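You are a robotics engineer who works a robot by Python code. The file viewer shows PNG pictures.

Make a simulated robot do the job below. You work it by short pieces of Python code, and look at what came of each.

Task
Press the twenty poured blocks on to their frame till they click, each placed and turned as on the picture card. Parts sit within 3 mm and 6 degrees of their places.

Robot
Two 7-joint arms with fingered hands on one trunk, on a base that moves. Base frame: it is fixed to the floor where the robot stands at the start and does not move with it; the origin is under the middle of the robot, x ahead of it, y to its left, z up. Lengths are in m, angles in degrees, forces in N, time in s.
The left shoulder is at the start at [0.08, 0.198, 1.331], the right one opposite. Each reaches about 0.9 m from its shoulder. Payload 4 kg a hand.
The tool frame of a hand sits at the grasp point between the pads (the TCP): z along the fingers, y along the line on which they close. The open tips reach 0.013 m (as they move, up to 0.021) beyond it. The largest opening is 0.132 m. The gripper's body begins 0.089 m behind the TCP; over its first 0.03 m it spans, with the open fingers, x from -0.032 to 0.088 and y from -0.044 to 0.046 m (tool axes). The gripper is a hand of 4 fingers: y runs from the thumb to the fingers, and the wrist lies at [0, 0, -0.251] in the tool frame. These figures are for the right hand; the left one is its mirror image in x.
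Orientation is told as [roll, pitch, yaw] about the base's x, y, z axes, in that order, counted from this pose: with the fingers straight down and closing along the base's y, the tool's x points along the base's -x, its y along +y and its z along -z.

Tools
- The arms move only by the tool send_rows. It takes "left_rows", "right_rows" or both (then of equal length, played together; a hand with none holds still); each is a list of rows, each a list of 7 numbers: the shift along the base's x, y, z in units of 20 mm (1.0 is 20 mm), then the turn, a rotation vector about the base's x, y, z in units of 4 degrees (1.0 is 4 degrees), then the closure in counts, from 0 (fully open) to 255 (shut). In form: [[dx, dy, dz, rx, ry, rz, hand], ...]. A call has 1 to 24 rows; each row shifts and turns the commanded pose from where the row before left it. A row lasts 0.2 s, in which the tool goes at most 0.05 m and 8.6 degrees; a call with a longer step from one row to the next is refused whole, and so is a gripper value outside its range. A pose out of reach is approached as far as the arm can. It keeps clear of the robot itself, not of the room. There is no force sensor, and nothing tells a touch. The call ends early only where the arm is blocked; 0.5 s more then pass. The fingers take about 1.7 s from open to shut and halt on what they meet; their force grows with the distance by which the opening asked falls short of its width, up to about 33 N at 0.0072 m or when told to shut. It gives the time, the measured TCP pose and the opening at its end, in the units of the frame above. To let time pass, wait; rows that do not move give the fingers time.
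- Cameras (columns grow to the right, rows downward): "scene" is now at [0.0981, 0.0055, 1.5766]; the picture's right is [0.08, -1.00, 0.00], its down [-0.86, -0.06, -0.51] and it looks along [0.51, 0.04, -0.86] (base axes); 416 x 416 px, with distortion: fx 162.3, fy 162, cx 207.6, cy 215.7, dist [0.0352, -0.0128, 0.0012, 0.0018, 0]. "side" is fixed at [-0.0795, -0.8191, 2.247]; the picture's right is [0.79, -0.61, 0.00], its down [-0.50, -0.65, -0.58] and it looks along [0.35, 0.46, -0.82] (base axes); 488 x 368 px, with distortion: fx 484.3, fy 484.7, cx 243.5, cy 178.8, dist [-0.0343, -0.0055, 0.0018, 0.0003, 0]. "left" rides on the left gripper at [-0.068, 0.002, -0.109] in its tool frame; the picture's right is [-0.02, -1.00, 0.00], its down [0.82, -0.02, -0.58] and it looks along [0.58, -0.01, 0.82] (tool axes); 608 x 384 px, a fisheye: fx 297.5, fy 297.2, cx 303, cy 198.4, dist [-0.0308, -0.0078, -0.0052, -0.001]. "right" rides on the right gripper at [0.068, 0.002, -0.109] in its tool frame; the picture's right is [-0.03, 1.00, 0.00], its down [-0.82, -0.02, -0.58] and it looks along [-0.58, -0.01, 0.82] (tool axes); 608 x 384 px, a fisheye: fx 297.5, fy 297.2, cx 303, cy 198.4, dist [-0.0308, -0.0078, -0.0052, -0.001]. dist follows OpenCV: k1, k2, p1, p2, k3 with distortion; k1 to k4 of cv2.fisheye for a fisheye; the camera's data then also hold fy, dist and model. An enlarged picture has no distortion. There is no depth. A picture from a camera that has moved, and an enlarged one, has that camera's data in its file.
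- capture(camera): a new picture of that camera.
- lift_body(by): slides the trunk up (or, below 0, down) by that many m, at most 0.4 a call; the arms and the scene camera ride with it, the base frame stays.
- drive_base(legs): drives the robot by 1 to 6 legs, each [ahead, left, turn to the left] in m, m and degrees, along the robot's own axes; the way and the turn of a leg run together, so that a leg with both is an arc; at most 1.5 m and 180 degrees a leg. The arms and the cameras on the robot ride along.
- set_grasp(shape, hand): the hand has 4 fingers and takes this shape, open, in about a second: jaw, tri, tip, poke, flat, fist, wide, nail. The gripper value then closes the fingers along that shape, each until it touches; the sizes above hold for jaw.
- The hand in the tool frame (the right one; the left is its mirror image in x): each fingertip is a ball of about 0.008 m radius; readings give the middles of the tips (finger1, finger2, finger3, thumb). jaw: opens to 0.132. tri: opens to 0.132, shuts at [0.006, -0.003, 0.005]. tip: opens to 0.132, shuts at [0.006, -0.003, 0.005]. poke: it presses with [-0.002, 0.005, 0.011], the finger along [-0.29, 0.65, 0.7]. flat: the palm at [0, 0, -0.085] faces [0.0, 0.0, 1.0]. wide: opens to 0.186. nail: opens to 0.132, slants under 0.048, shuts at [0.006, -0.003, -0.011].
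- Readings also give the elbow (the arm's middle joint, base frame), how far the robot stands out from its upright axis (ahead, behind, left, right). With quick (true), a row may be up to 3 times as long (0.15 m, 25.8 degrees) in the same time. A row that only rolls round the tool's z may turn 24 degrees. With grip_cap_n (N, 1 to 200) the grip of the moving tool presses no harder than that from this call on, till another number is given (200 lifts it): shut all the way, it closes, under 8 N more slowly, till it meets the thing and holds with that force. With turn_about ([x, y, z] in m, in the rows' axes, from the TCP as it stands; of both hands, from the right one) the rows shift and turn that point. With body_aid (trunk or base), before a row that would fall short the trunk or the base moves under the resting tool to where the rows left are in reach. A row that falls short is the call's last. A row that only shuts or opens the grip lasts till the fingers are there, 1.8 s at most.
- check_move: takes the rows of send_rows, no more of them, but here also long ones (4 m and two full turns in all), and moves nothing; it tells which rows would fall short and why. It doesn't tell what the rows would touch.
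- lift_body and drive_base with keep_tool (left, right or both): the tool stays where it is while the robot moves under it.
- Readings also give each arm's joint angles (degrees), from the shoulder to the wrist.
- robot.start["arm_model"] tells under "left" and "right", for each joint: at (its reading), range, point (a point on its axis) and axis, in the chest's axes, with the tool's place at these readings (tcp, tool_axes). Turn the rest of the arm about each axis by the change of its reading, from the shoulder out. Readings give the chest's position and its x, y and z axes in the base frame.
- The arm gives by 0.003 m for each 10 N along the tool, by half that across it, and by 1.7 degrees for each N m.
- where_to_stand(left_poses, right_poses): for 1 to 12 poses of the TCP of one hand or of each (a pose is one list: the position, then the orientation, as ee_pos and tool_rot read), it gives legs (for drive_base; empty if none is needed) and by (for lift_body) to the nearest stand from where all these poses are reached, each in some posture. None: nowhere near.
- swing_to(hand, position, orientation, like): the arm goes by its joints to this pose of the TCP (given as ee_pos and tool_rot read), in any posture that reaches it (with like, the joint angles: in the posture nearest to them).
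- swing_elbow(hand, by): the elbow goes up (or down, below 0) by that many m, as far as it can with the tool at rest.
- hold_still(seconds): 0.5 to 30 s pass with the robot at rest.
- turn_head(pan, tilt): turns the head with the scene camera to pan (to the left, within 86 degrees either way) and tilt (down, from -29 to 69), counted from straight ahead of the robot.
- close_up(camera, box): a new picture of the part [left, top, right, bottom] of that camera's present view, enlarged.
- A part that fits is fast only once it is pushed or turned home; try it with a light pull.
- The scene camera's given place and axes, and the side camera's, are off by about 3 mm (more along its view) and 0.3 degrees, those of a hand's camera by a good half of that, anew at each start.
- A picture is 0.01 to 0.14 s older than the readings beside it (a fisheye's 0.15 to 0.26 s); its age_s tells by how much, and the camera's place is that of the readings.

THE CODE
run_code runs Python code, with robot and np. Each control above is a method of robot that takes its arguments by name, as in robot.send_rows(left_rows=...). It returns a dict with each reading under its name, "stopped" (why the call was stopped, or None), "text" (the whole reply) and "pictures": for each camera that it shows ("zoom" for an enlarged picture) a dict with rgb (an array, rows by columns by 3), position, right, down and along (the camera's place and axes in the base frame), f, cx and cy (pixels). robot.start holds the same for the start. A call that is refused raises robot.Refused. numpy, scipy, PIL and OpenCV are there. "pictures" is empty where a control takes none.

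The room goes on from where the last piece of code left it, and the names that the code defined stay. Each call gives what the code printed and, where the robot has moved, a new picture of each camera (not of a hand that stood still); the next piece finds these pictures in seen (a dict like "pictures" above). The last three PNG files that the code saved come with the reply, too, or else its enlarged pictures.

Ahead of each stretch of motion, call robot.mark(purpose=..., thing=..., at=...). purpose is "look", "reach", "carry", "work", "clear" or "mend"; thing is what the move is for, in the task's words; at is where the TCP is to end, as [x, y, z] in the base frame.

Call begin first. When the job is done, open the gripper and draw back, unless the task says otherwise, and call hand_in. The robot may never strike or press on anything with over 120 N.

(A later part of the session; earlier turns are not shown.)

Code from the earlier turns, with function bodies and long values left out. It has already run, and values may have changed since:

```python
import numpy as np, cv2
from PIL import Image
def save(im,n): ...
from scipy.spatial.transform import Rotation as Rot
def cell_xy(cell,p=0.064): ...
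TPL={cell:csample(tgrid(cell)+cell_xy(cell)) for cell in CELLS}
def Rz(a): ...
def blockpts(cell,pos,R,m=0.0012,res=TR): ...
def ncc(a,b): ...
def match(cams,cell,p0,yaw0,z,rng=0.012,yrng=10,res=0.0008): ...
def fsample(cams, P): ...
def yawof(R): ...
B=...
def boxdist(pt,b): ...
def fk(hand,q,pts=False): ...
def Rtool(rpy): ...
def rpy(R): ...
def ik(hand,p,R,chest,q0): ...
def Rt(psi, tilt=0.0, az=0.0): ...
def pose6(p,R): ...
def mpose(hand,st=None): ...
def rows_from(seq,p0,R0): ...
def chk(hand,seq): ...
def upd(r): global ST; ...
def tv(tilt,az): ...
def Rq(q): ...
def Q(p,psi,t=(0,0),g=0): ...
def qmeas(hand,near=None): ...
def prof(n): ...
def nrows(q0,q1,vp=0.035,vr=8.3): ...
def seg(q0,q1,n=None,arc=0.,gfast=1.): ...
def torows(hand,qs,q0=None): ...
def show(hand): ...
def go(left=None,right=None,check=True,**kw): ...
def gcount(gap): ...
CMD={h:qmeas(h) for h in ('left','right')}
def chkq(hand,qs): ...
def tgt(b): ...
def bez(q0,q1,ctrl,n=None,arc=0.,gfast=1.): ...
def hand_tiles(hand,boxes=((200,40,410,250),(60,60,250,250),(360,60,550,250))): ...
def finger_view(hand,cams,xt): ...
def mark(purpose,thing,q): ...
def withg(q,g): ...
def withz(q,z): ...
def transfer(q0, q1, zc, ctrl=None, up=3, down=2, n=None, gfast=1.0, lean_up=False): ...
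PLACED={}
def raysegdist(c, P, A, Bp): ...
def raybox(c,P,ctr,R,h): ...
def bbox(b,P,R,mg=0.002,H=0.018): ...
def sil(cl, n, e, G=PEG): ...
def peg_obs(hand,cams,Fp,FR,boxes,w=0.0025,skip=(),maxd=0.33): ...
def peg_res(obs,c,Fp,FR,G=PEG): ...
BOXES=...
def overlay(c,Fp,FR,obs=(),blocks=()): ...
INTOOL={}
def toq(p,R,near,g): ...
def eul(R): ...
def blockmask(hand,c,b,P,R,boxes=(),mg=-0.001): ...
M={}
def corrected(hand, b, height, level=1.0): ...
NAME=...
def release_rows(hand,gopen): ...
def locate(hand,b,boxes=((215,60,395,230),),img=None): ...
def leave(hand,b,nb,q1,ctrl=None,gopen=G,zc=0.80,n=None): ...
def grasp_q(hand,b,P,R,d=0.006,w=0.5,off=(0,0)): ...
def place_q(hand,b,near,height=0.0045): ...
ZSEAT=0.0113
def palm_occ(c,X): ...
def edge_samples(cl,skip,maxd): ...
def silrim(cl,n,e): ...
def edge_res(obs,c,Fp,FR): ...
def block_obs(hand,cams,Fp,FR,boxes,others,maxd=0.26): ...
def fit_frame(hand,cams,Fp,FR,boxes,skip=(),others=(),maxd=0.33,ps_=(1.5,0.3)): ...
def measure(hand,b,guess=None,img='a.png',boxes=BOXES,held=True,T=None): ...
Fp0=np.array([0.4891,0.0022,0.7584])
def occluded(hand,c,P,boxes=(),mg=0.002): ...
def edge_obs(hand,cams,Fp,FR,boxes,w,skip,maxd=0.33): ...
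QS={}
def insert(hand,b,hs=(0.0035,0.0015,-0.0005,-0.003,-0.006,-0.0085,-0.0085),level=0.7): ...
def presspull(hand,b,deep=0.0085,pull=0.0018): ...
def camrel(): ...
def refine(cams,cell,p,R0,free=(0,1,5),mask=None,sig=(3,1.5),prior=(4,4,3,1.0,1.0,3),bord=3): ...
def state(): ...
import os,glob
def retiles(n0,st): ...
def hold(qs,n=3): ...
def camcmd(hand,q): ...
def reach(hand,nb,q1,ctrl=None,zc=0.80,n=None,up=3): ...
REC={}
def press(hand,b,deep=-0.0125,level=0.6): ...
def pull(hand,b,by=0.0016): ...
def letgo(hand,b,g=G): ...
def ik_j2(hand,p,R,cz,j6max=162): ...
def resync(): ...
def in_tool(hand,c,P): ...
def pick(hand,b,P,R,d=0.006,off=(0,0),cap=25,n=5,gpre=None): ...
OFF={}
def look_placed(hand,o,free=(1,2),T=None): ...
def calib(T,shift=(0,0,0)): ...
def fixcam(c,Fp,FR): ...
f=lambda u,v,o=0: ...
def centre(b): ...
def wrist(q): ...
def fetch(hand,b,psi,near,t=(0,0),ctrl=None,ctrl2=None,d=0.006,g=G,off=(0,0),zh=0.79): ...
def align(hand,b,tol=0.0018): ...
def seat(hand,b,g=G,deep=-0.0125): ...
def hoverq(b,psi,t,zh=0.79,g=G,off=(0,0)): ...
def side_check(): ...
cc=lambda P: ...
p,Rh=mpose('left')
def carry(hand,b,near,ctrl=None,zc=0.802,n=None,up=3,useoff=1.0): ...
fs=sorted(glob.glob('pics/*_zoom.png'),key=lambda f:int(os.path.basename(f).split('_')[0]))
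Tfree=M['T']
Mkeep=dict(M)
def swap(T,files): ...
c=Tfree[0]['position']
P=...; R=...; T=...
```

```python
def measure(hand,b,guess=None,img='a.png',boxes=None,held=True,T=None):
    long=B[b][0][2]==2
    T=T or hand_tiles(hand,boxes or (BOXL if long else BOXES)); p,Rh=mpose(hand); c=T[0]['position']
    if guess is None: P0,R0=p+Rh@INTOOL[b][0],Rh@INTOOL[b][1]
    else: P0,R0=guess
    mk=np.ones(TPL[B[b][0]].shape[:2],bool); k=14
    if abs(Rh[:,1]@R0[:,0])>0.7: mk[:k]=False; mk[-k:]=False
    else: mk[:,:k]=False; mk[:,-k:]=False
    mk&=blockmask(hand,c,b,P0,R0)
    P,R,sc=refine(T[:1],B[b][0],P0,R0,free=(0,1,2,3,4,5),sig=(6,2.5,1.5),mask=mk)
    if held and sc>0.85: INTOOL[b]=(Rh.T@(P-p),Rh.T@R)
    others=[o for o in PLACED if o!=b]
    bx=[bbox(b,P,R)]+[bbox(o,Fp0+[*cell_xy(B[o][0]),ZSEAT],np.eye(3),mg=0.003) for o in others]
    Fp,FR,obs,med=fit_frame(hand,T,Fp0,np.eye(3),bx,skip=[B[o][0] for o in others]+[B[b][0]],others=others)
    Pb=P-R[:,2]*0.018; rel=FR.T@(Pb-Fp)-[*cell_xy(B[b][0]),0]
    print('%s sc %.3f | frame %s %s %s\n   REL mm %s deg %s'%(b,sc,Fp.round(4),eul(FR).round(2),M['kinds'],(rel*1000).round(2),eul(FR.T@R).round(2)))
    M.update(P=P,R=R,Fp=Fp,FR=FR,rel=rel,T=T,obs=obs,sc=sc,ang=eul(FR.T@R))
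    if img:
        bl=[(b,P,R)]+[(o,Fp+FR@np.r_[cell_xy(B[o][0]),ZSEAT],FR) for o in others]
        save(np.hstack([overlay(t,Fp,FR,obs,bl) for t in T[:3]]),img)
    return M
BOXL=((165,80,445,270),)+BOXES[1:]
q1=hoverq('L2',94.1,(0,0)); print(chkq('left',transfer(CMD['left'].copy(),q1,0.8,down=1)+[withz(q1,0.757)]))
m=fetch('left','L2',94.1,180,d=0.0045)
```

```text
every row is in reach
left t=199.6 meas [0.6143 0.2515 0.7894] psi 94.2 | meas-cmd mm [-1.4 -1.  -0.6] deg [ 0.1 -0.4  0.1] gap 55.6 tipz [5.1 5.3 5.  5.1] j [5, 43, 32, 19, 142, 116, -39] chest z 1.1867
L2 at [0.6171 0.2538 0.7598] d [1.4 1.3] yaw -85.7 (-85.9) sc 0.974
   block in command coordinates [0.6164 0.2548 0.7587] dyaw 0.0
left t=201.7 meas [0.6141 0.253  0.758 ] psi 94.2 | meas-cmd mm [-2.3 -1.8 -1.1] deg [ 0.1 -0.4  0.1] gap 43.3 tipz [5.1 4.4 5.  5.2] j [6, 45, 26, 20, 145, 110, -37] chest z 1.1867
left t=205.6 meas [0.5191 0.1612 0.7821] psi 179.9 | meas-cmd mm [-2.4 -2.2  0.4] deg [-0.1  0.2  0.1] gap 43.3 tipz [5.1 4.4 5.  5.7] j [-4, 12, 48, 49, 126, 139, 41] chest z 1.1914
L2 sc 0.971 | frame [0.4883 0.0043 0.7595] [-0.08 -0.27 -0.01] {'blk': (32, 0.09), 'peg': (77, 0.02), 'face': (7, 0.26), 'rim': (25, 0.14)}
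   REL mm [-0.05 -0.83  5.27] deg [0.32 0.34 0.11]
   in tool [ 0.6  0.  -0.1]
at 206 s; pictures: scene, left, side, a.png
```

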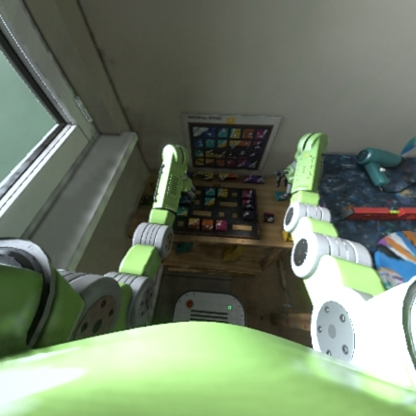

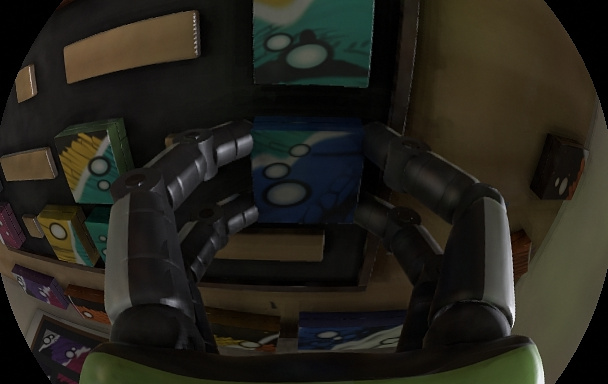

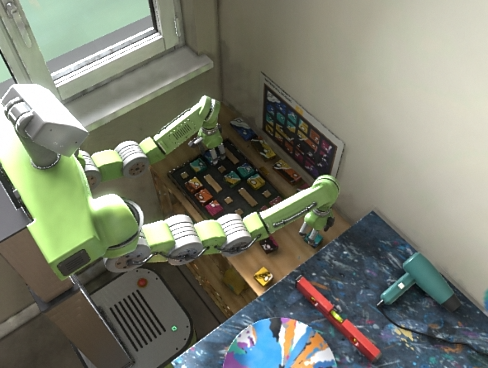

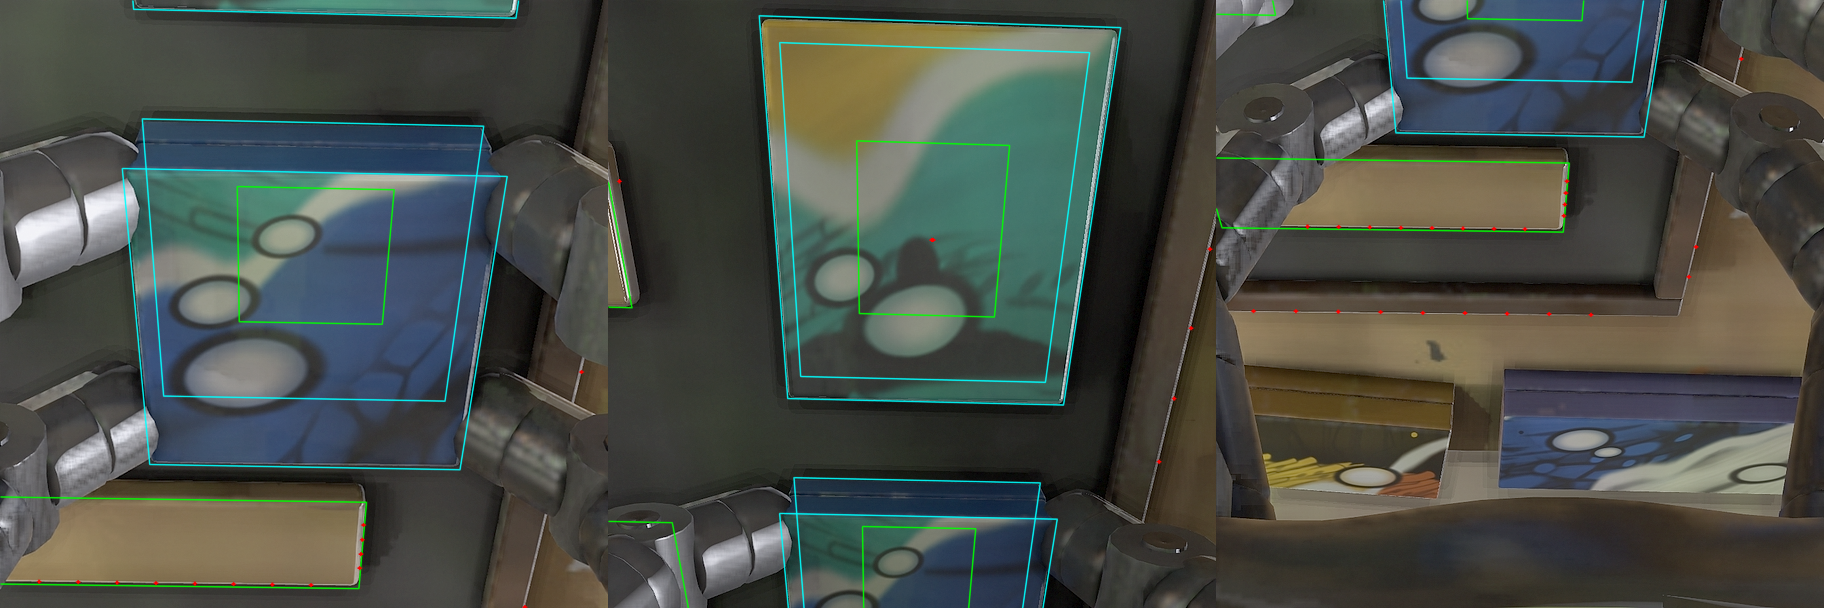

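```python
seat('left','L2',g=gcount(0.054))
az=270.5; ua=np.array([np.cos(np.radians(az)),np.sin(np.radians(az))])
q1=hoverq('L3',az,tv(11,az),off=0.003*ua,g=gcount(0.058)); print(wrist(q1))
reach('left','L3',q1)
P,R,sc=locate('left','L3',img='b.png')
```

```text
left t=207.9 meas [0.5193 0.1623 0.7687] psi 179.9 | meas-cmd mm [-2.3 -2.   4.8] deg [ 0.   0.1 -0.2] gap 43.4 tipz [4.  4.4 4.4 3.9] j [-4, 12, 45, 50, 129, 136, 43] chest z 1.1896
L2 sc 0.972 | frame [0.4896 0.0042 0.7594] [ 0.03 -0.1   0.09] {'blk': (32, 0.07), 'peg': (70, 0.02), 'face': (13, 0.24), 'rim': (22, 0.08)}
   REL mm [ 0.26  0.13 -7.07] deg [ 0.38 -0.31  0.1 ]
left t=209.4 meas [0.5195 0.1636 0.7717] psi 179.9 | meas-cmd mm [-2.1 -0.7  1.3] deg [0.1 0.2 0.1] gap 43.4 tipz [5.1 4.4 4.4 3.9] j [-4, 12, 46, 50, 128, 137, 42] chest z 1.1904
L2 sc 0.972 | frame [0.4885 0.0053 0.7586] [-0.04 -0.12 -0.01] {'blk': (40, 0.04), 'peg': (69, 0.02), 'face': (13, 0.23), 'rim': (22, 0.07)}
   REL mm [ 0.02  0.17 -6.77] deg [ 0.49 -0.09  0.12]
left t=210.9 meas [0.5195 0.1636 0.7718] psi 179.9 | meas-cmd mm [-2.1 -0.7  1.4] deg [0.1 0.2 0.1] gap 53.3 tipz [4.7 5.4 5.  5.3] j [-4, 12, 46, 50, 129, 137, 42] chest z 1.1904
L2 sc 0.972 | frame [0.4886 0.0053 0.7586] [-0.04 -0.12 -0.01] {'blk': (40, 0.04), 'peg': (71, 0.02), 'face': (14, 0.24), 'rim': (22, 0.08)}
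   REL mm [ 0.07  0.14 -6.82] deg [ 0.43 -0.16  0.13]
== L2 pressed -7.07 pulled -6.77 free -6.82 spring 0.12
[0.52025245 0.30935487 1.03638842]
left t=214.8 meas [0.5199 0.3559 0.7896] psi 270.5 | meas-cmd mm [ 0.1 -1.3 -0.4] deg [ 0.  -0.3 -0. ] gap 57.8 tipz [5.4 5.5 6.  4.6] j [13, 20, 31, 61, 114, 141, 109] chest z 1.1904
L3 at [0.5195 0.361  0.7572] d [-0.3 -0.2] yaw -89.2 (-89.5) sc 0.980
at 215 s; pictures: scene, left, side, a.png, b.png
```

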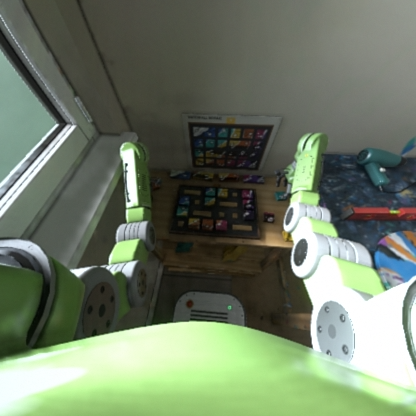

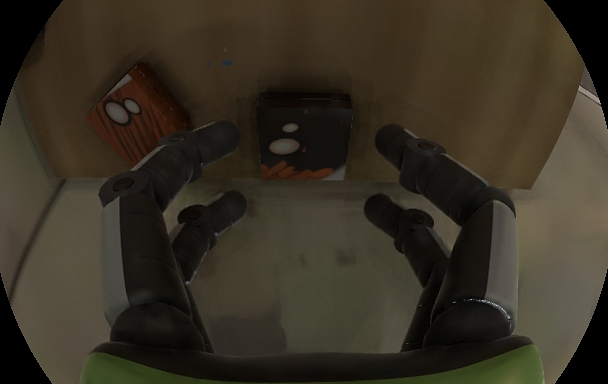

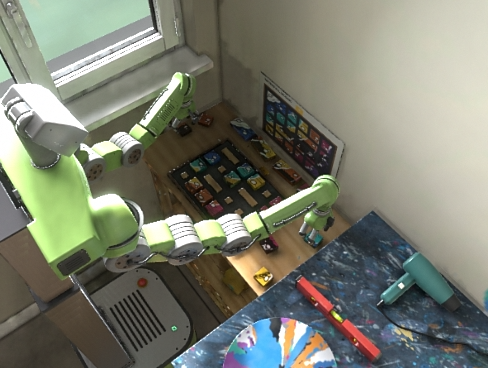

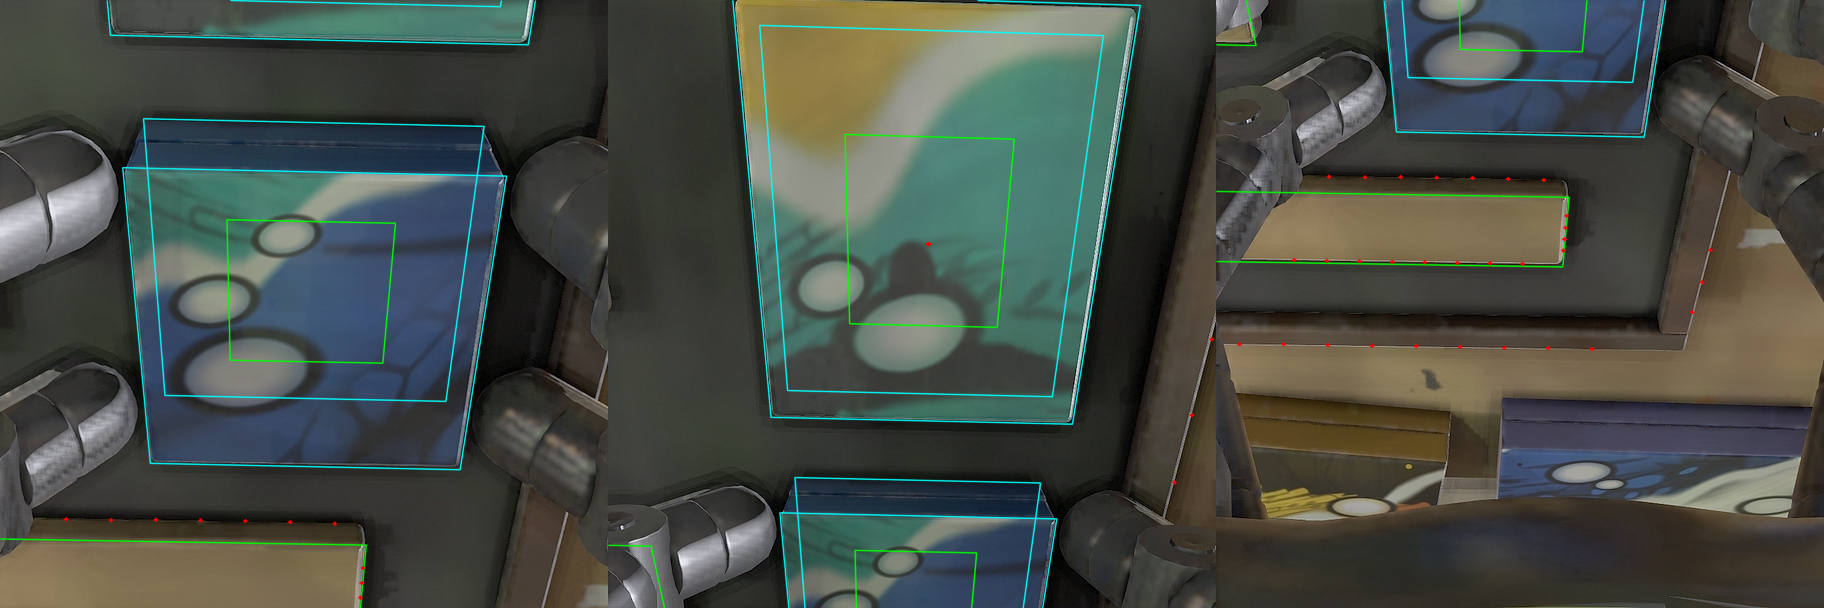

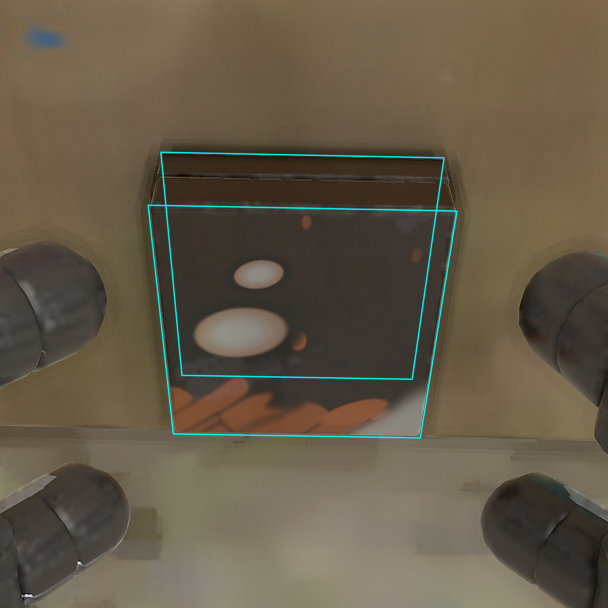

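```python
pick('left','L3',P,R,d=0.0055,off=0.003*ua,n=5); centre('L3'); print(wrist(CMD['left']))
m=carry('left','L3',0,zc=0.803)
```

```text
block in command coordinates [0.5208 0.3629 0.7579] dyaw 0.3
left t=217.2 meas [0.5217 0.3581 0.7569] psi 271.0 | meas-cmd mm [ 0.9 -0.9 -0.5] deg [0.2 0.2 0.2] gap 45.6 tipz [4.7 4.4 4.5 4.4] j [13, 22, 25, 62, 119, 134, 116] chest z 1.1904
[0.52126045 0.31108266 1.00377059]
left t=226.9 meas [ 0.4634 -0.0305  0.7806] psi 0.4 | meas-cmd mm [ 1.7 -1.7  0.6] deg [ 0.4 -0.1  0.3] gap 43.9 tipz [3.2 3.6 3.8 4.1] j [-25, 21, 57, 17, 135, 134, -113] chest z 1.1907
L3 sc 0.952 | frame [ 4.88e-01 -1.00e-04  7.60e-01] [0.19 0.19 0.01] {'blk': (56, 0.07), 'peg': (63, 0.07), 'face': (12, 0.3), 'rim': (13, 0.21)}
   REL mm [3.7  0.12 3.16] deg [0.77 0.66 1.05]
   in tool [3.7 0.6 0.6]
at 227 s; pictures: scene, left, side, a.png
```

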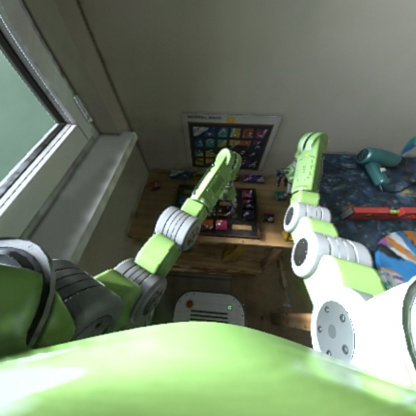

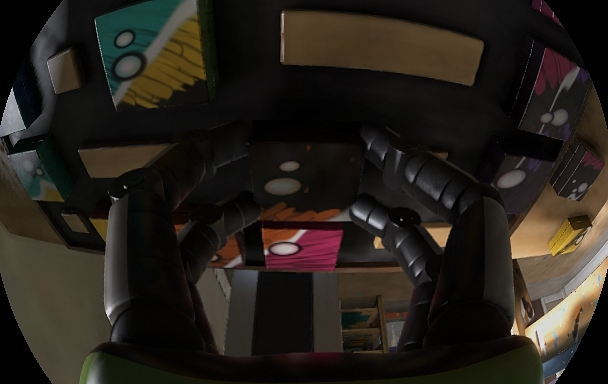

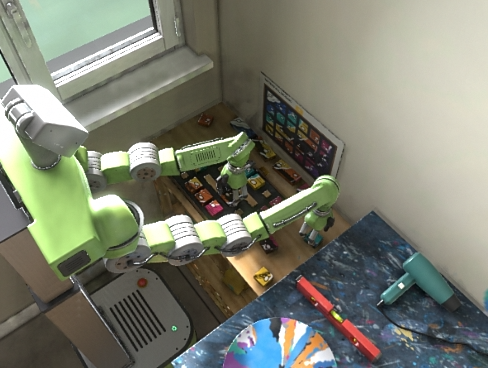

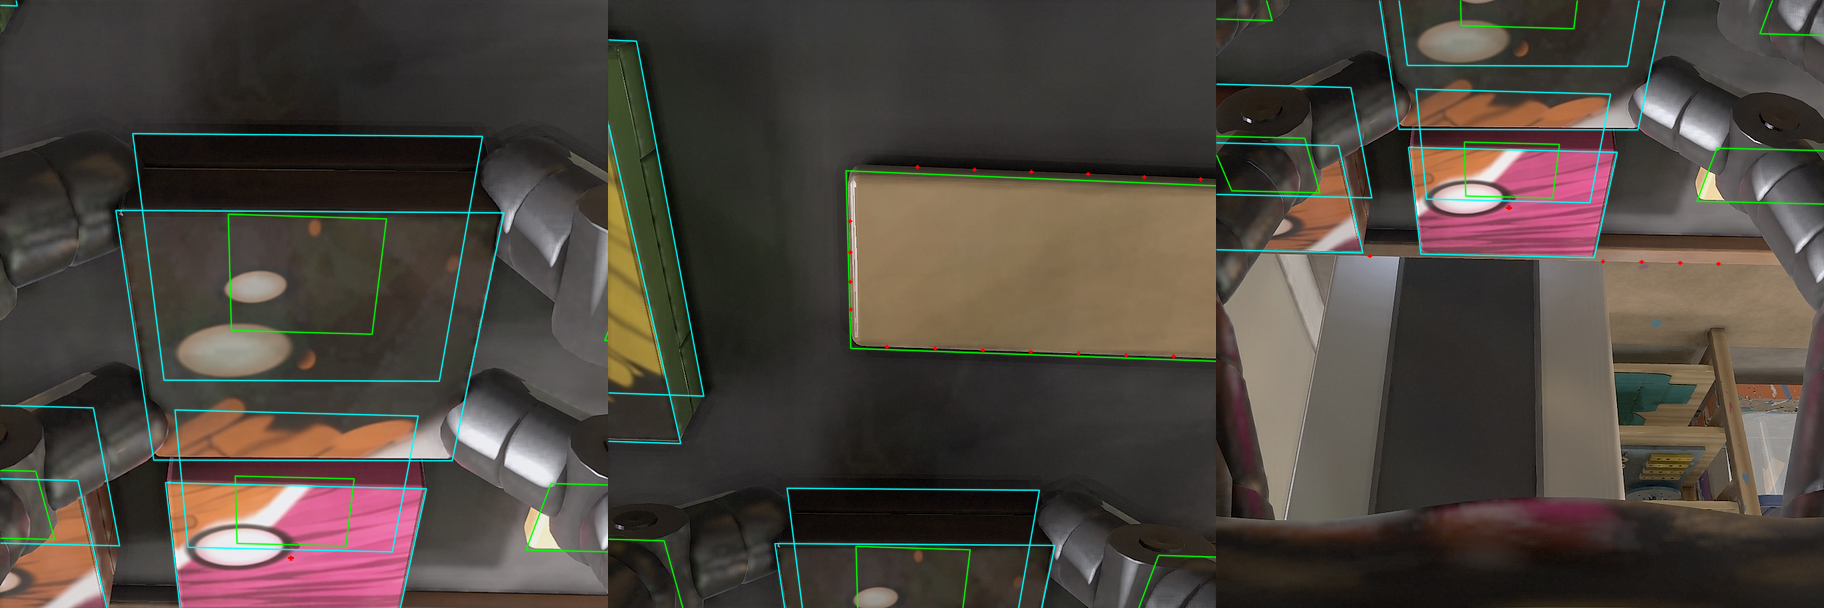

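```python
seat('left','L3')
```

```text
left t=227.8 meas [ 0.459  -0.0302  0.7793] psi -0.9 | meas-cmd mm [ 1.1 -1.4  0.5] deg [0.2 0.1 0.2] gap 43.9 tipz [3.2 3.6 3.8 4.1] j [-25, 19, 59, 18, 135, 134, -114] chest z 1.1907
L3 sc 0.951 | frame [4.868e-01 5.000e-04 7.599e-01] [ 0.11  0.16 -0.05] {'blk': (56, 0.09), 'peg': (60, 0.08), 'face': (13, 0.44), 'rim': (13, 0.22)}
   REL mm [-0.68 -0.28  2.41] deg [ 0.69  0.32 -0.27]
left t=229.6 meas [ 0.4583 -0.0299  0.7699] psi -0.3 | meas-cmd mm [-0.1 -1.5  6. ] deg [ 0.5  0.1 -0. ] gap 43.5 tipz [3.2 3.6 3.8 4.1] j [-25, 19, 57, 20, 137, 132, -113] chest z 1.1890
L3 sc 0.955 | frame [4.881e-01 5.000e-04 7.596e-01] [ 0.03  0.03 -0.2 ] {'blk': (56, 0.13), 'peg': (60, 0.07), 'face': (8, 0.39), 'rim': (14, 0.12)}
   REL mm [-0.71  0.23 -7.21] deg [0.77 0.51 0.19]
left t=230.7 meas [ 0.4592 -0.0302  0.7706] psi -0.7 | meas-cmd mm [ 0.7 -1.8 -0.1] deg [ 0.2 -0.3  0.2] gap 43.6 tipz [3.2 3.6 3.8 4.1] j [-25, 18, 58, 20, 137, 132, -113] chest z 1.1895
L3 sc 0.954 | frame [0.4887 0.0011 0.7583] [0.11 0.12 0.09] {'blk': (56, 0.03), 'peg': (59, 0.07), 'face': (6, 0.29), 'rim': (12, 0.16)}
   REL mm [-0.89 -0.26 -6.25] deg [ 0.26  0.31 -0.26]
Traceback (most recent call last):
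  File "code86", line 2, in <module>
    seat('left','L3')
    ~~~~^^^^^^^^^^^^^
  File "code70", line 6, in seat
    def seat(hand,b,g=G,deep=-0.0125): align(hand,b); press(hand,b,deep); pull(hand,b); letgo(hand,b,g)
                                                                          ~~~~^^^^^^^^
  File "code51", line 22, in pull
    assert M['rel'][2]<REC[b]['pressed'][2]+0.00045,'came up'
           ^^^^^^^^^^^^^^^^^^^^^^^^^^^^^^^^^^^^^^^^
AssertionError: came up
at 231 s; pictures: scene, left, side, a.png
```

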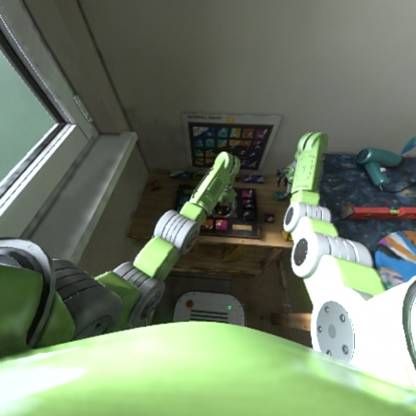

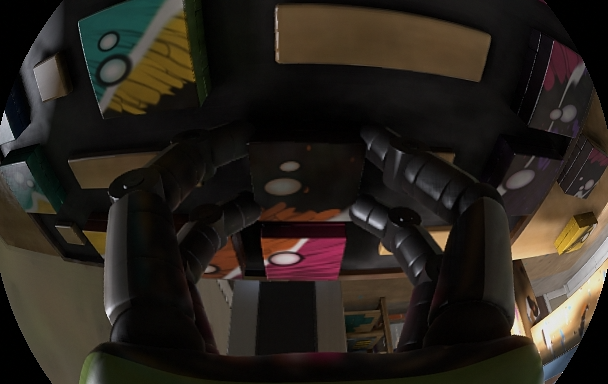

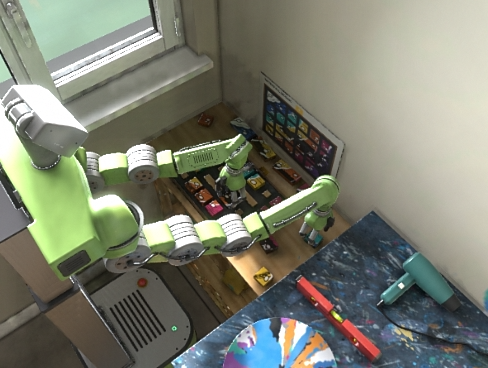

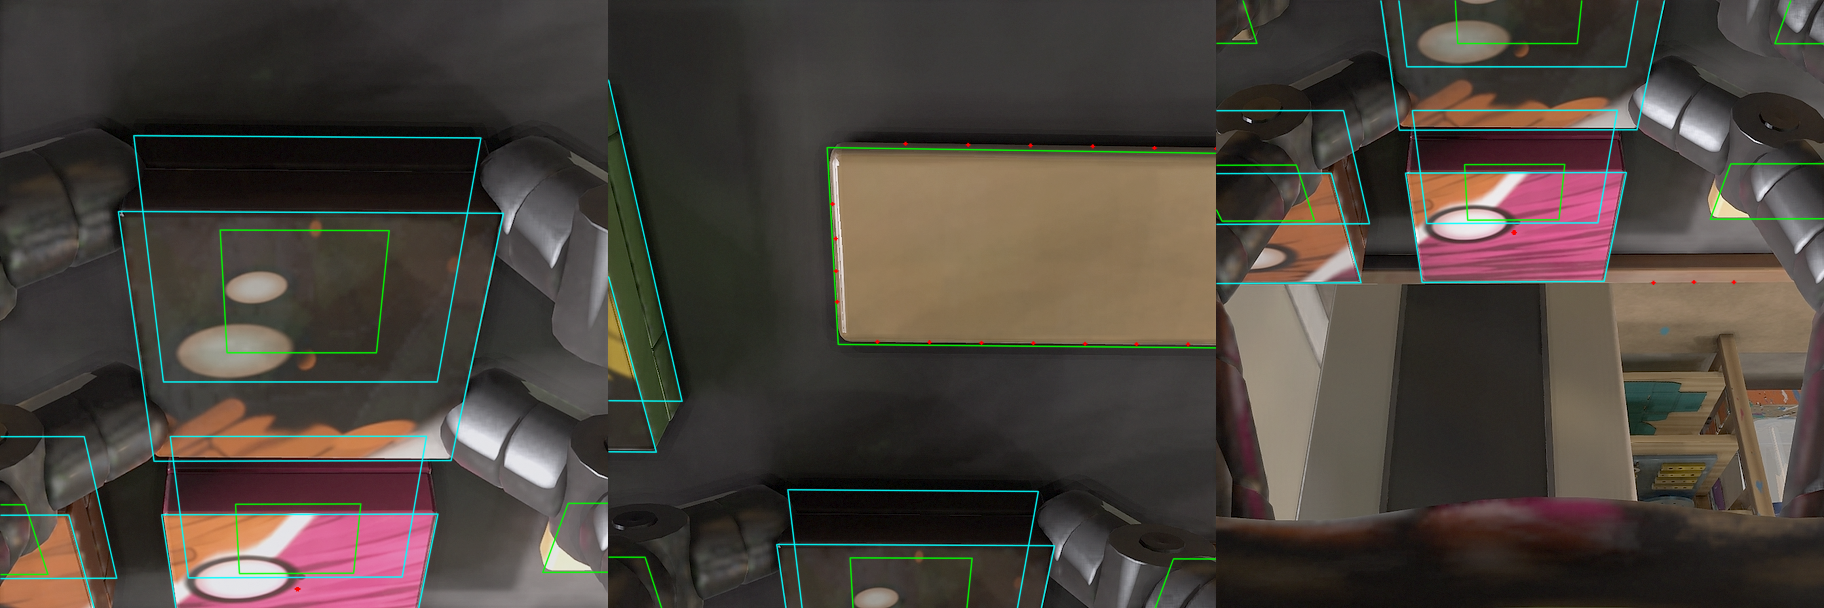

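```python
state(); print(REC['L3'])
q=withz(CMD['left'],CMD['left'][2]+0.0012); mark('work',NAME['L3'],q); go(left=hold([q],3)); m=measure('left','L3'); state()
```

```text
cam rel frame [ 58.52 -28.4  107.57] block in cam [  1.42  -4.89 132.32] age 0.175
{'off': np.float64(-0.758819206263883), 'pressed': array([-0.00071403,  0.00022873, -0.00721264]), 'camP': np.float64(0.10612135708685957), 'pulled': array([-0.00088533, -0.00025919, -0.00625226]), 'camU': np.float64(0.10756533539569706)}
left t=231.7 meas [ 0.4594 -0.0302  0.771 ] psi -0.7 | meas-cmd mm [ 0.9 -1.8 -0.9] deg [ 0.2 -0.3  0.2] gap 43.6 tipz [3.2 3.6 3.8 4.1] j [-25, 18, 58, 19, 137, 132, -114] chest z 1.1895
L3 sc 0.953 | frame [0.4886 0.0011 0.7583] [0.15 0.12 0.09] {'blk': (56, 0.04), 'peg': (60, 0.08), 'face': (7, 0.31), 'rim': (12, 0.19)}
   REL mm [-0.56 -0.2  -5.79] deg [ 0.17  0.26 -0.27]
   cam rel frame [ 58.79 -28.2  107.96] block in cam [  1.43  -4.88 132.25] age 0.175
at 232 s; pictures: scene, side, a.png
```

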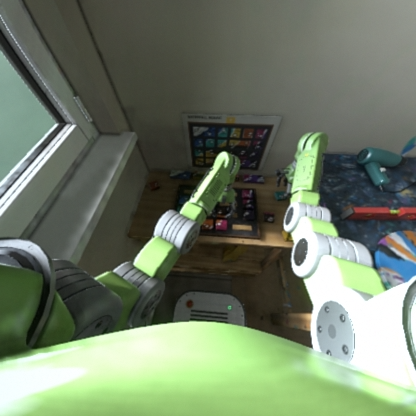

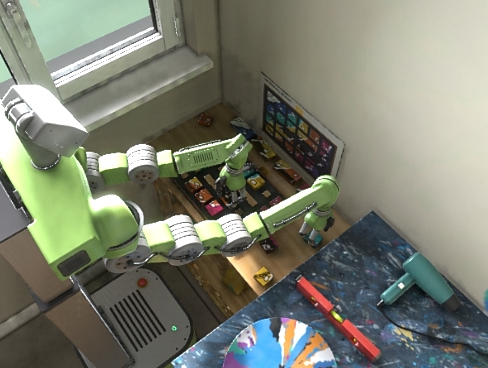

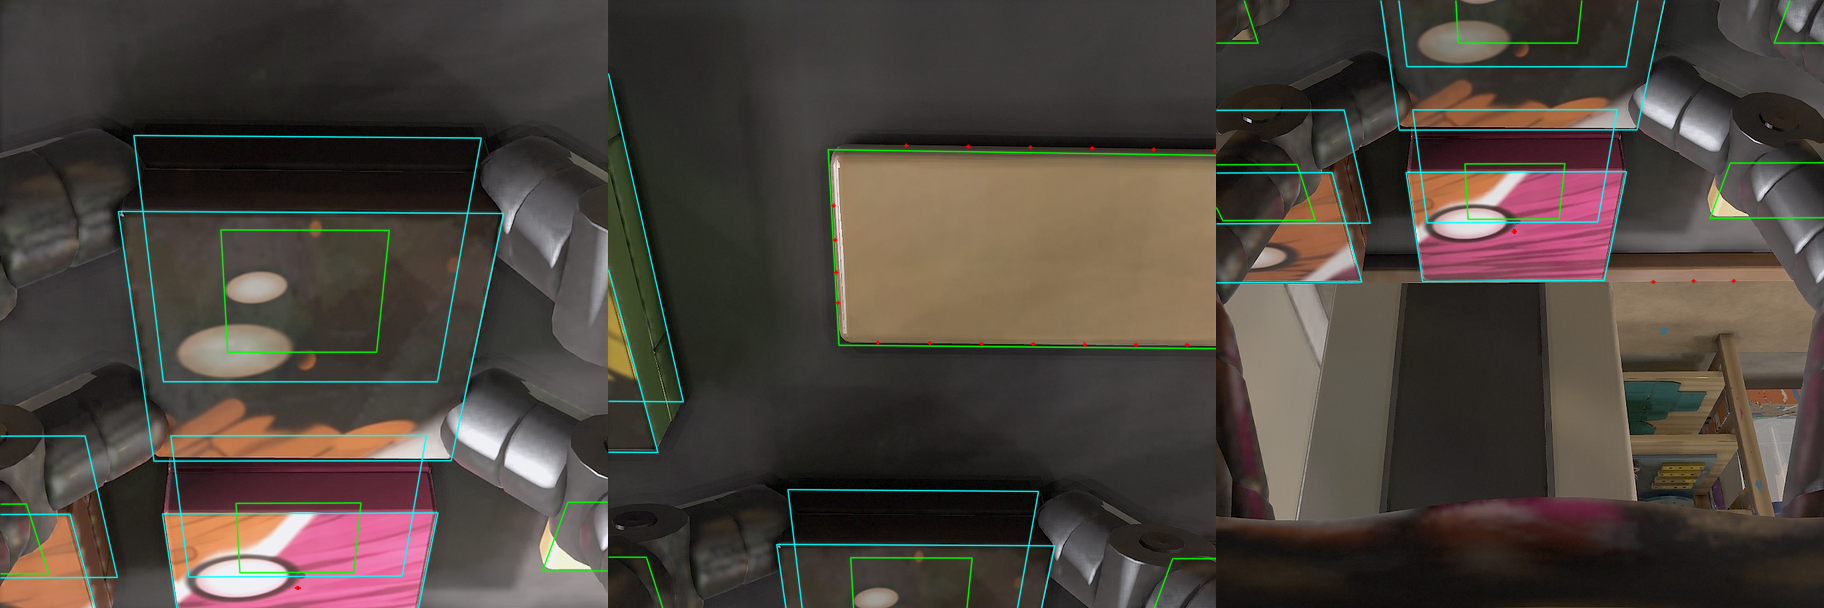

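```python
q=withz(CMD['left'],CMD['left'][2]+0.008); mark('mend',NAME['L3'],q)
go(left=hold(seg(CMD['left'],q,n=2),3)); m=measure('left','L3'); state()
press('left','L3',deep=-0.0145,level=0.4); state()
```

```text
left t=232.8 meas [ 0.4594 -0.03    0.7796] psi -0.7 | meas-cmd mm [ 0.9 -1.6 -0.3] deg [ 0.2 -0.3  0.2] gap 43.6 tipz [3.2 3.6 3.8 4.1] j [-25, 18, 60, 19, 136, 134, -114] chest z 1.1895
L3 sc 0.953 | frame [ 4.879e-01 -1.000e-04  7.592e-01] [ 0.11  0.09 -0.09] {'blk': (56, 0.07), 'peg': (62, 0.08), 'face': (14, 0.37), 'rim': (13, 0.2)}
   REL mm [-0.57  0.69  2.29] deg [ 0.09  0.26 -0.15]
   cam rel frame [ 58.81 -27.26 116.1 ] block in cam [  1.44  -4.9  132.3 ] age 0.175
left t=234.5 meas [ 0.4601 -0.0313  0.7722] psi -0.4 | meas-cmd mm [ 1.1 -2.3  9.1] deg [ 0.3 -0.1  0. ] gap 43.9 tipz [3.2 3.6 3.8 3.7] j [-25, 20, 57, 19, 137, 132, -113] chest z 1.1891
L3 sc 0.950 | frame [ 4.880e-01 -1.000e-04  7.598e-01] [ 0.18  0.13 -0.01] {'blk': (56, 0.07), 'peg': (61, 0.07), 'face': (15, 0.36), 'rim': (15, 0.2)}
   REL mm [ 0.14 -0.53 -2.23] deg [ 0.44  0.98 -0.03]
Traceback (most recent call last):
  File "code88", line 4, in <module>
    press('left','L3',deep=-0.0145,level=0.4); state()
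    ~~~~~^^^^^^^^^^^^^^^^^^^^^^^^^^^^^^^^^^^^
  File "code51", line 18, in press
    assert M['rel'][2]<-0.0058,'not home'
           ^^^^^^^^^^^^^^^^^^^
AssertionError: not home
at 235 s; pictures: scene, side, a.png
```

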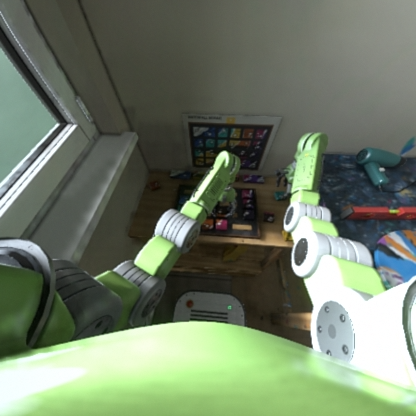

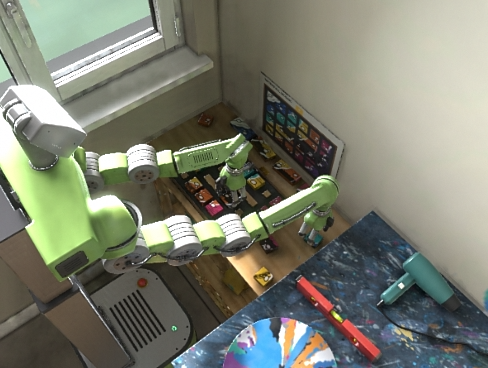

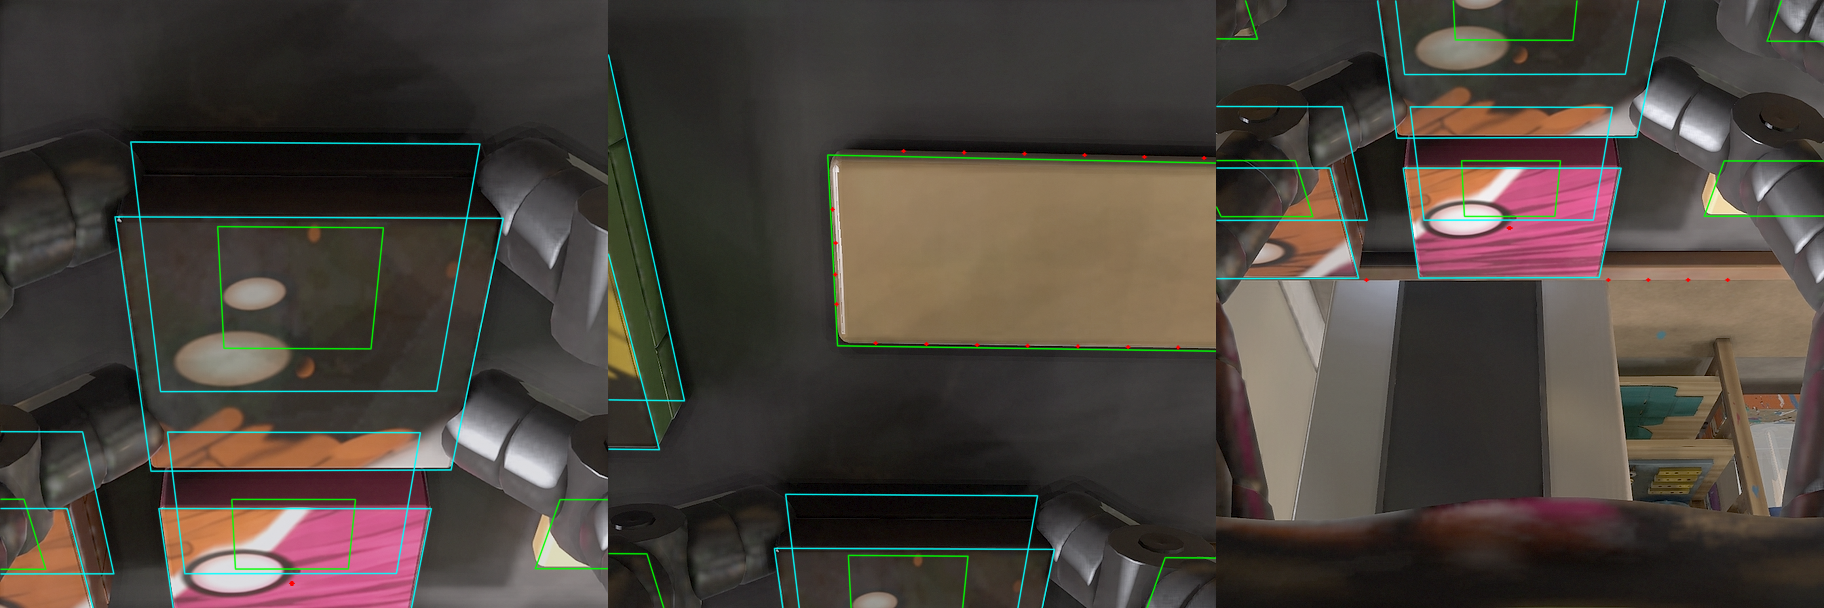

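```python
AIM={}
def corrected(hand,b,height,level=1.0):
    P,R,Fp,FR=M['P'],M['R'],M['Fp'],M['FR']; Pb=P-R[:,2]*0.018
    rv=Rot.from_matrix(FR@R.T).as_rotvec(); rv[:2]*=level; dR=Rot.from_rotvec(rv).as_matrix()
    want=Fp+FR@np.array([*(cell_xy(B[b][0])+AIM.get(b,0)),height]); p,Rh=mpose(hand)
    pn=want+dR@(p-Pb); q=CMD[hand]
    return toq(q[:3]+(pn-p),dR@Rq(q),q[3],q[6])
AIM['L3']=np.array([-0.0007,0.0])
q=CMD['left'].copy(); q[2]+=0.0145; q1=q.copy(); q1[:2]+=[-0.0007,0.0003]
mark('mend',NAME['L3'],q1); go(left=hold([withz(q,q[2]-0.005),q,q1],3)); m=measure('left','L3'); state()
```

```text
left t=235.8 meas [ 0.459  -0.031   0.7777] psi -0.6 | meas-cmd mm [ 0.7 -2.3  0.1] deg [ 0.1 -0.1  0. ] gap 43.9 tipz [3.2 3.6 3.8 4.2] j [-25, 18, 59, 19, 136, 134, -114] chest z 1.1899
L3 sc 0.951 | frame [4.875e-01 5.000e-04 7.585e-01] [ 0.12  0.17 -0.02] {'blk': (56, 0.03), 'peg': (62, 0.07), 'face': (11, 0.27), 'rim': (13, 0.2)}
   REL mm [-0.35 -0.27  1.58] deg [ 0.36  0.57 -0.07]
   cam rel frame [ 58.52 -28.33 114.84] block in cam [  1.33  -4.66 131.5 ] age 0.176
at 236 s; pictures: scene, left, side, a.png
```

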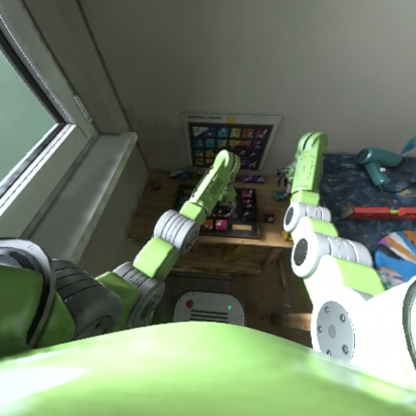

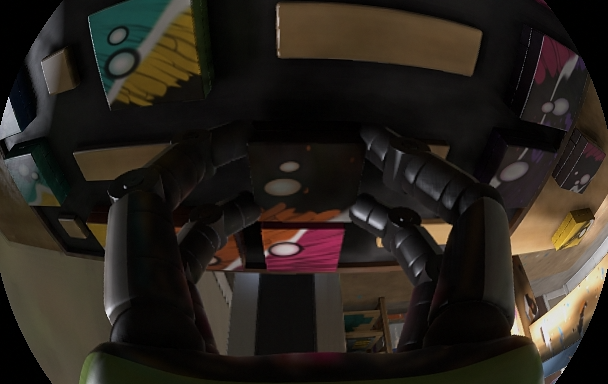

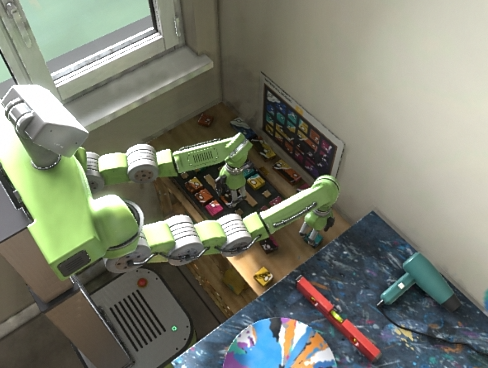

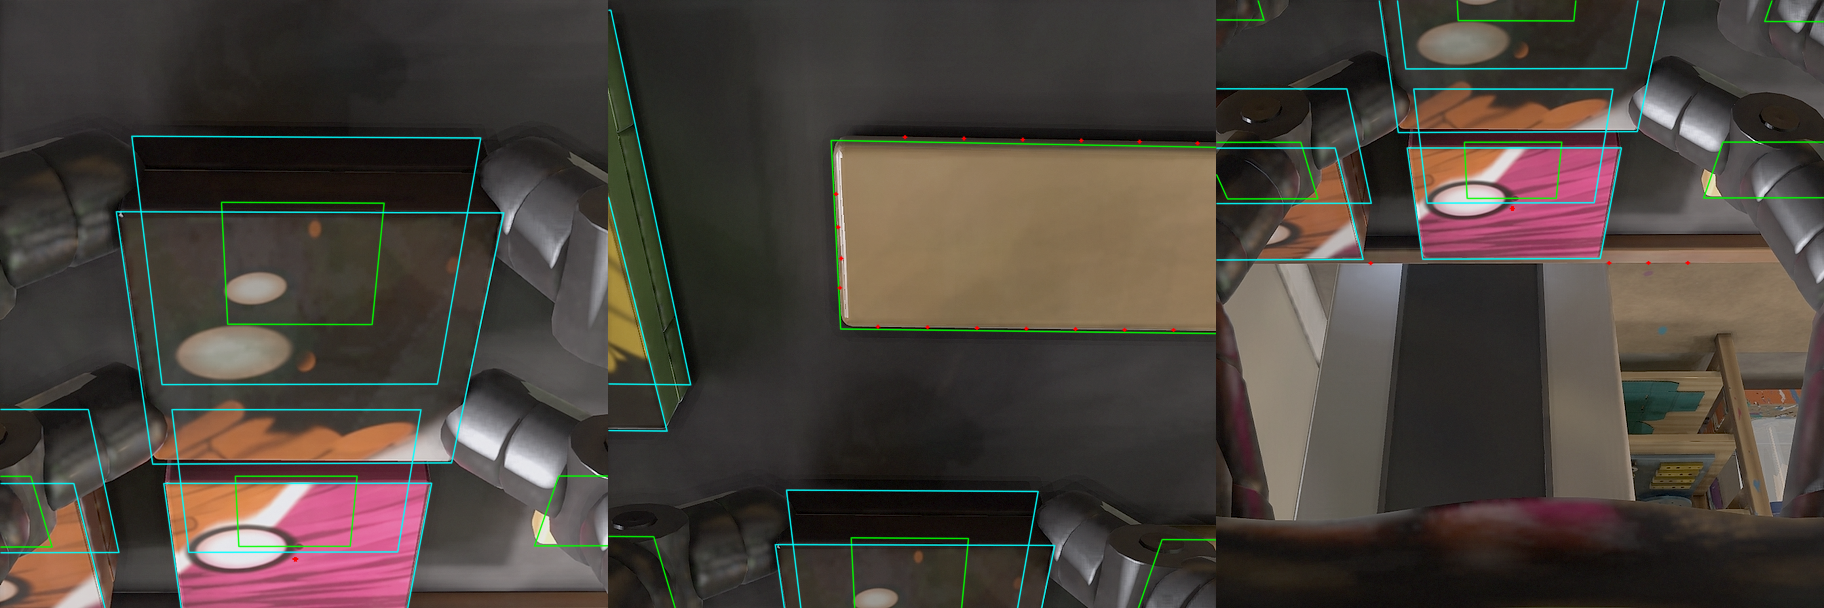

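```python
qs=[corrected('left','L3',h,0.5) for h in (0.0,-0.002,-0.0045)]; mark('mend',NAME['L3'],qs[-1])
go(left=hold(qs,3)); m=measure('left','L3'); state()
if M['rel'][2]<-0.0035:
    b='L3'; REC[b]=dict(off=camrel()[2]-camcmd('left',CMD['left'])[2]); q=CMD['left'].copy(); QS[b]=q.copy()
    qs=[withz(q,q[2]-d) for d in (0.003,0.006,0.009)]; mark('work',NAME[b],qs[-1])
    go(left=hold(qs,3)); measure('left',b); state(); REC[b].update(pressed=M['rel'].copy(),camP=camrel()[2])
```

```text
left t=237.1 meas [ 0.459  -0.0305  0.7707] psi -0.6 | meas-cmd mm [ 1.2 -2.1 -0.8] deg [0.  0.1 0.4] gap 43.9 tipz [3.2 3.6 3.8 4.2] j [-25, 18, 58, 20, 136, 133, -113] chest z 1.1899
L3 sc 0.952 | frame [0.4883 0.0011 0.7598] [ 0.08  0.12 -0.  ] {'blk': (56, 0.09), 'peg': (60, 0.05), 'face': (12, 0.35), 'rim': (14, 0.24)}
   REL mm [-1.03  0.46 -5.21] deg [ 0.33  0.69 -0.09]
   cam rel frame [ 58.21 -27.52 108.36] block in cam [  1.34  -4.66 131.96] age 0.176
left t=238.4 meas [ 0.4591 -0.0295  0.768 ] psi -0.4 | meas-cmd mm [ 1.3 -1.1  5.5] deg [ 0.2  0.2 -0.2] gap 43.9 tipz [3.2 3.6 3.8 4.2] j [-25, 18, 58, 20, 137, 132, -113] chest z 1.1893
L3 sc 0.954 | frame [0.4879 0.002  0.7597] [0.27 0.11 0.05] {'blk': (56, 0.09), 'peg': (56, 0.07), 'face': (11, 0.33), 'rim': (12, 0.15)}
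   REL mm [-0.82  0.2  -7.31] deg [ 0.58  0.51 -0.  ]
   cam rel frame [ 57.14 -27.79 106.91] block in cam [  1.36  -4.36 131.6 ] age 0.176
at 238 s; pictures: scene, left, side, a.png
```

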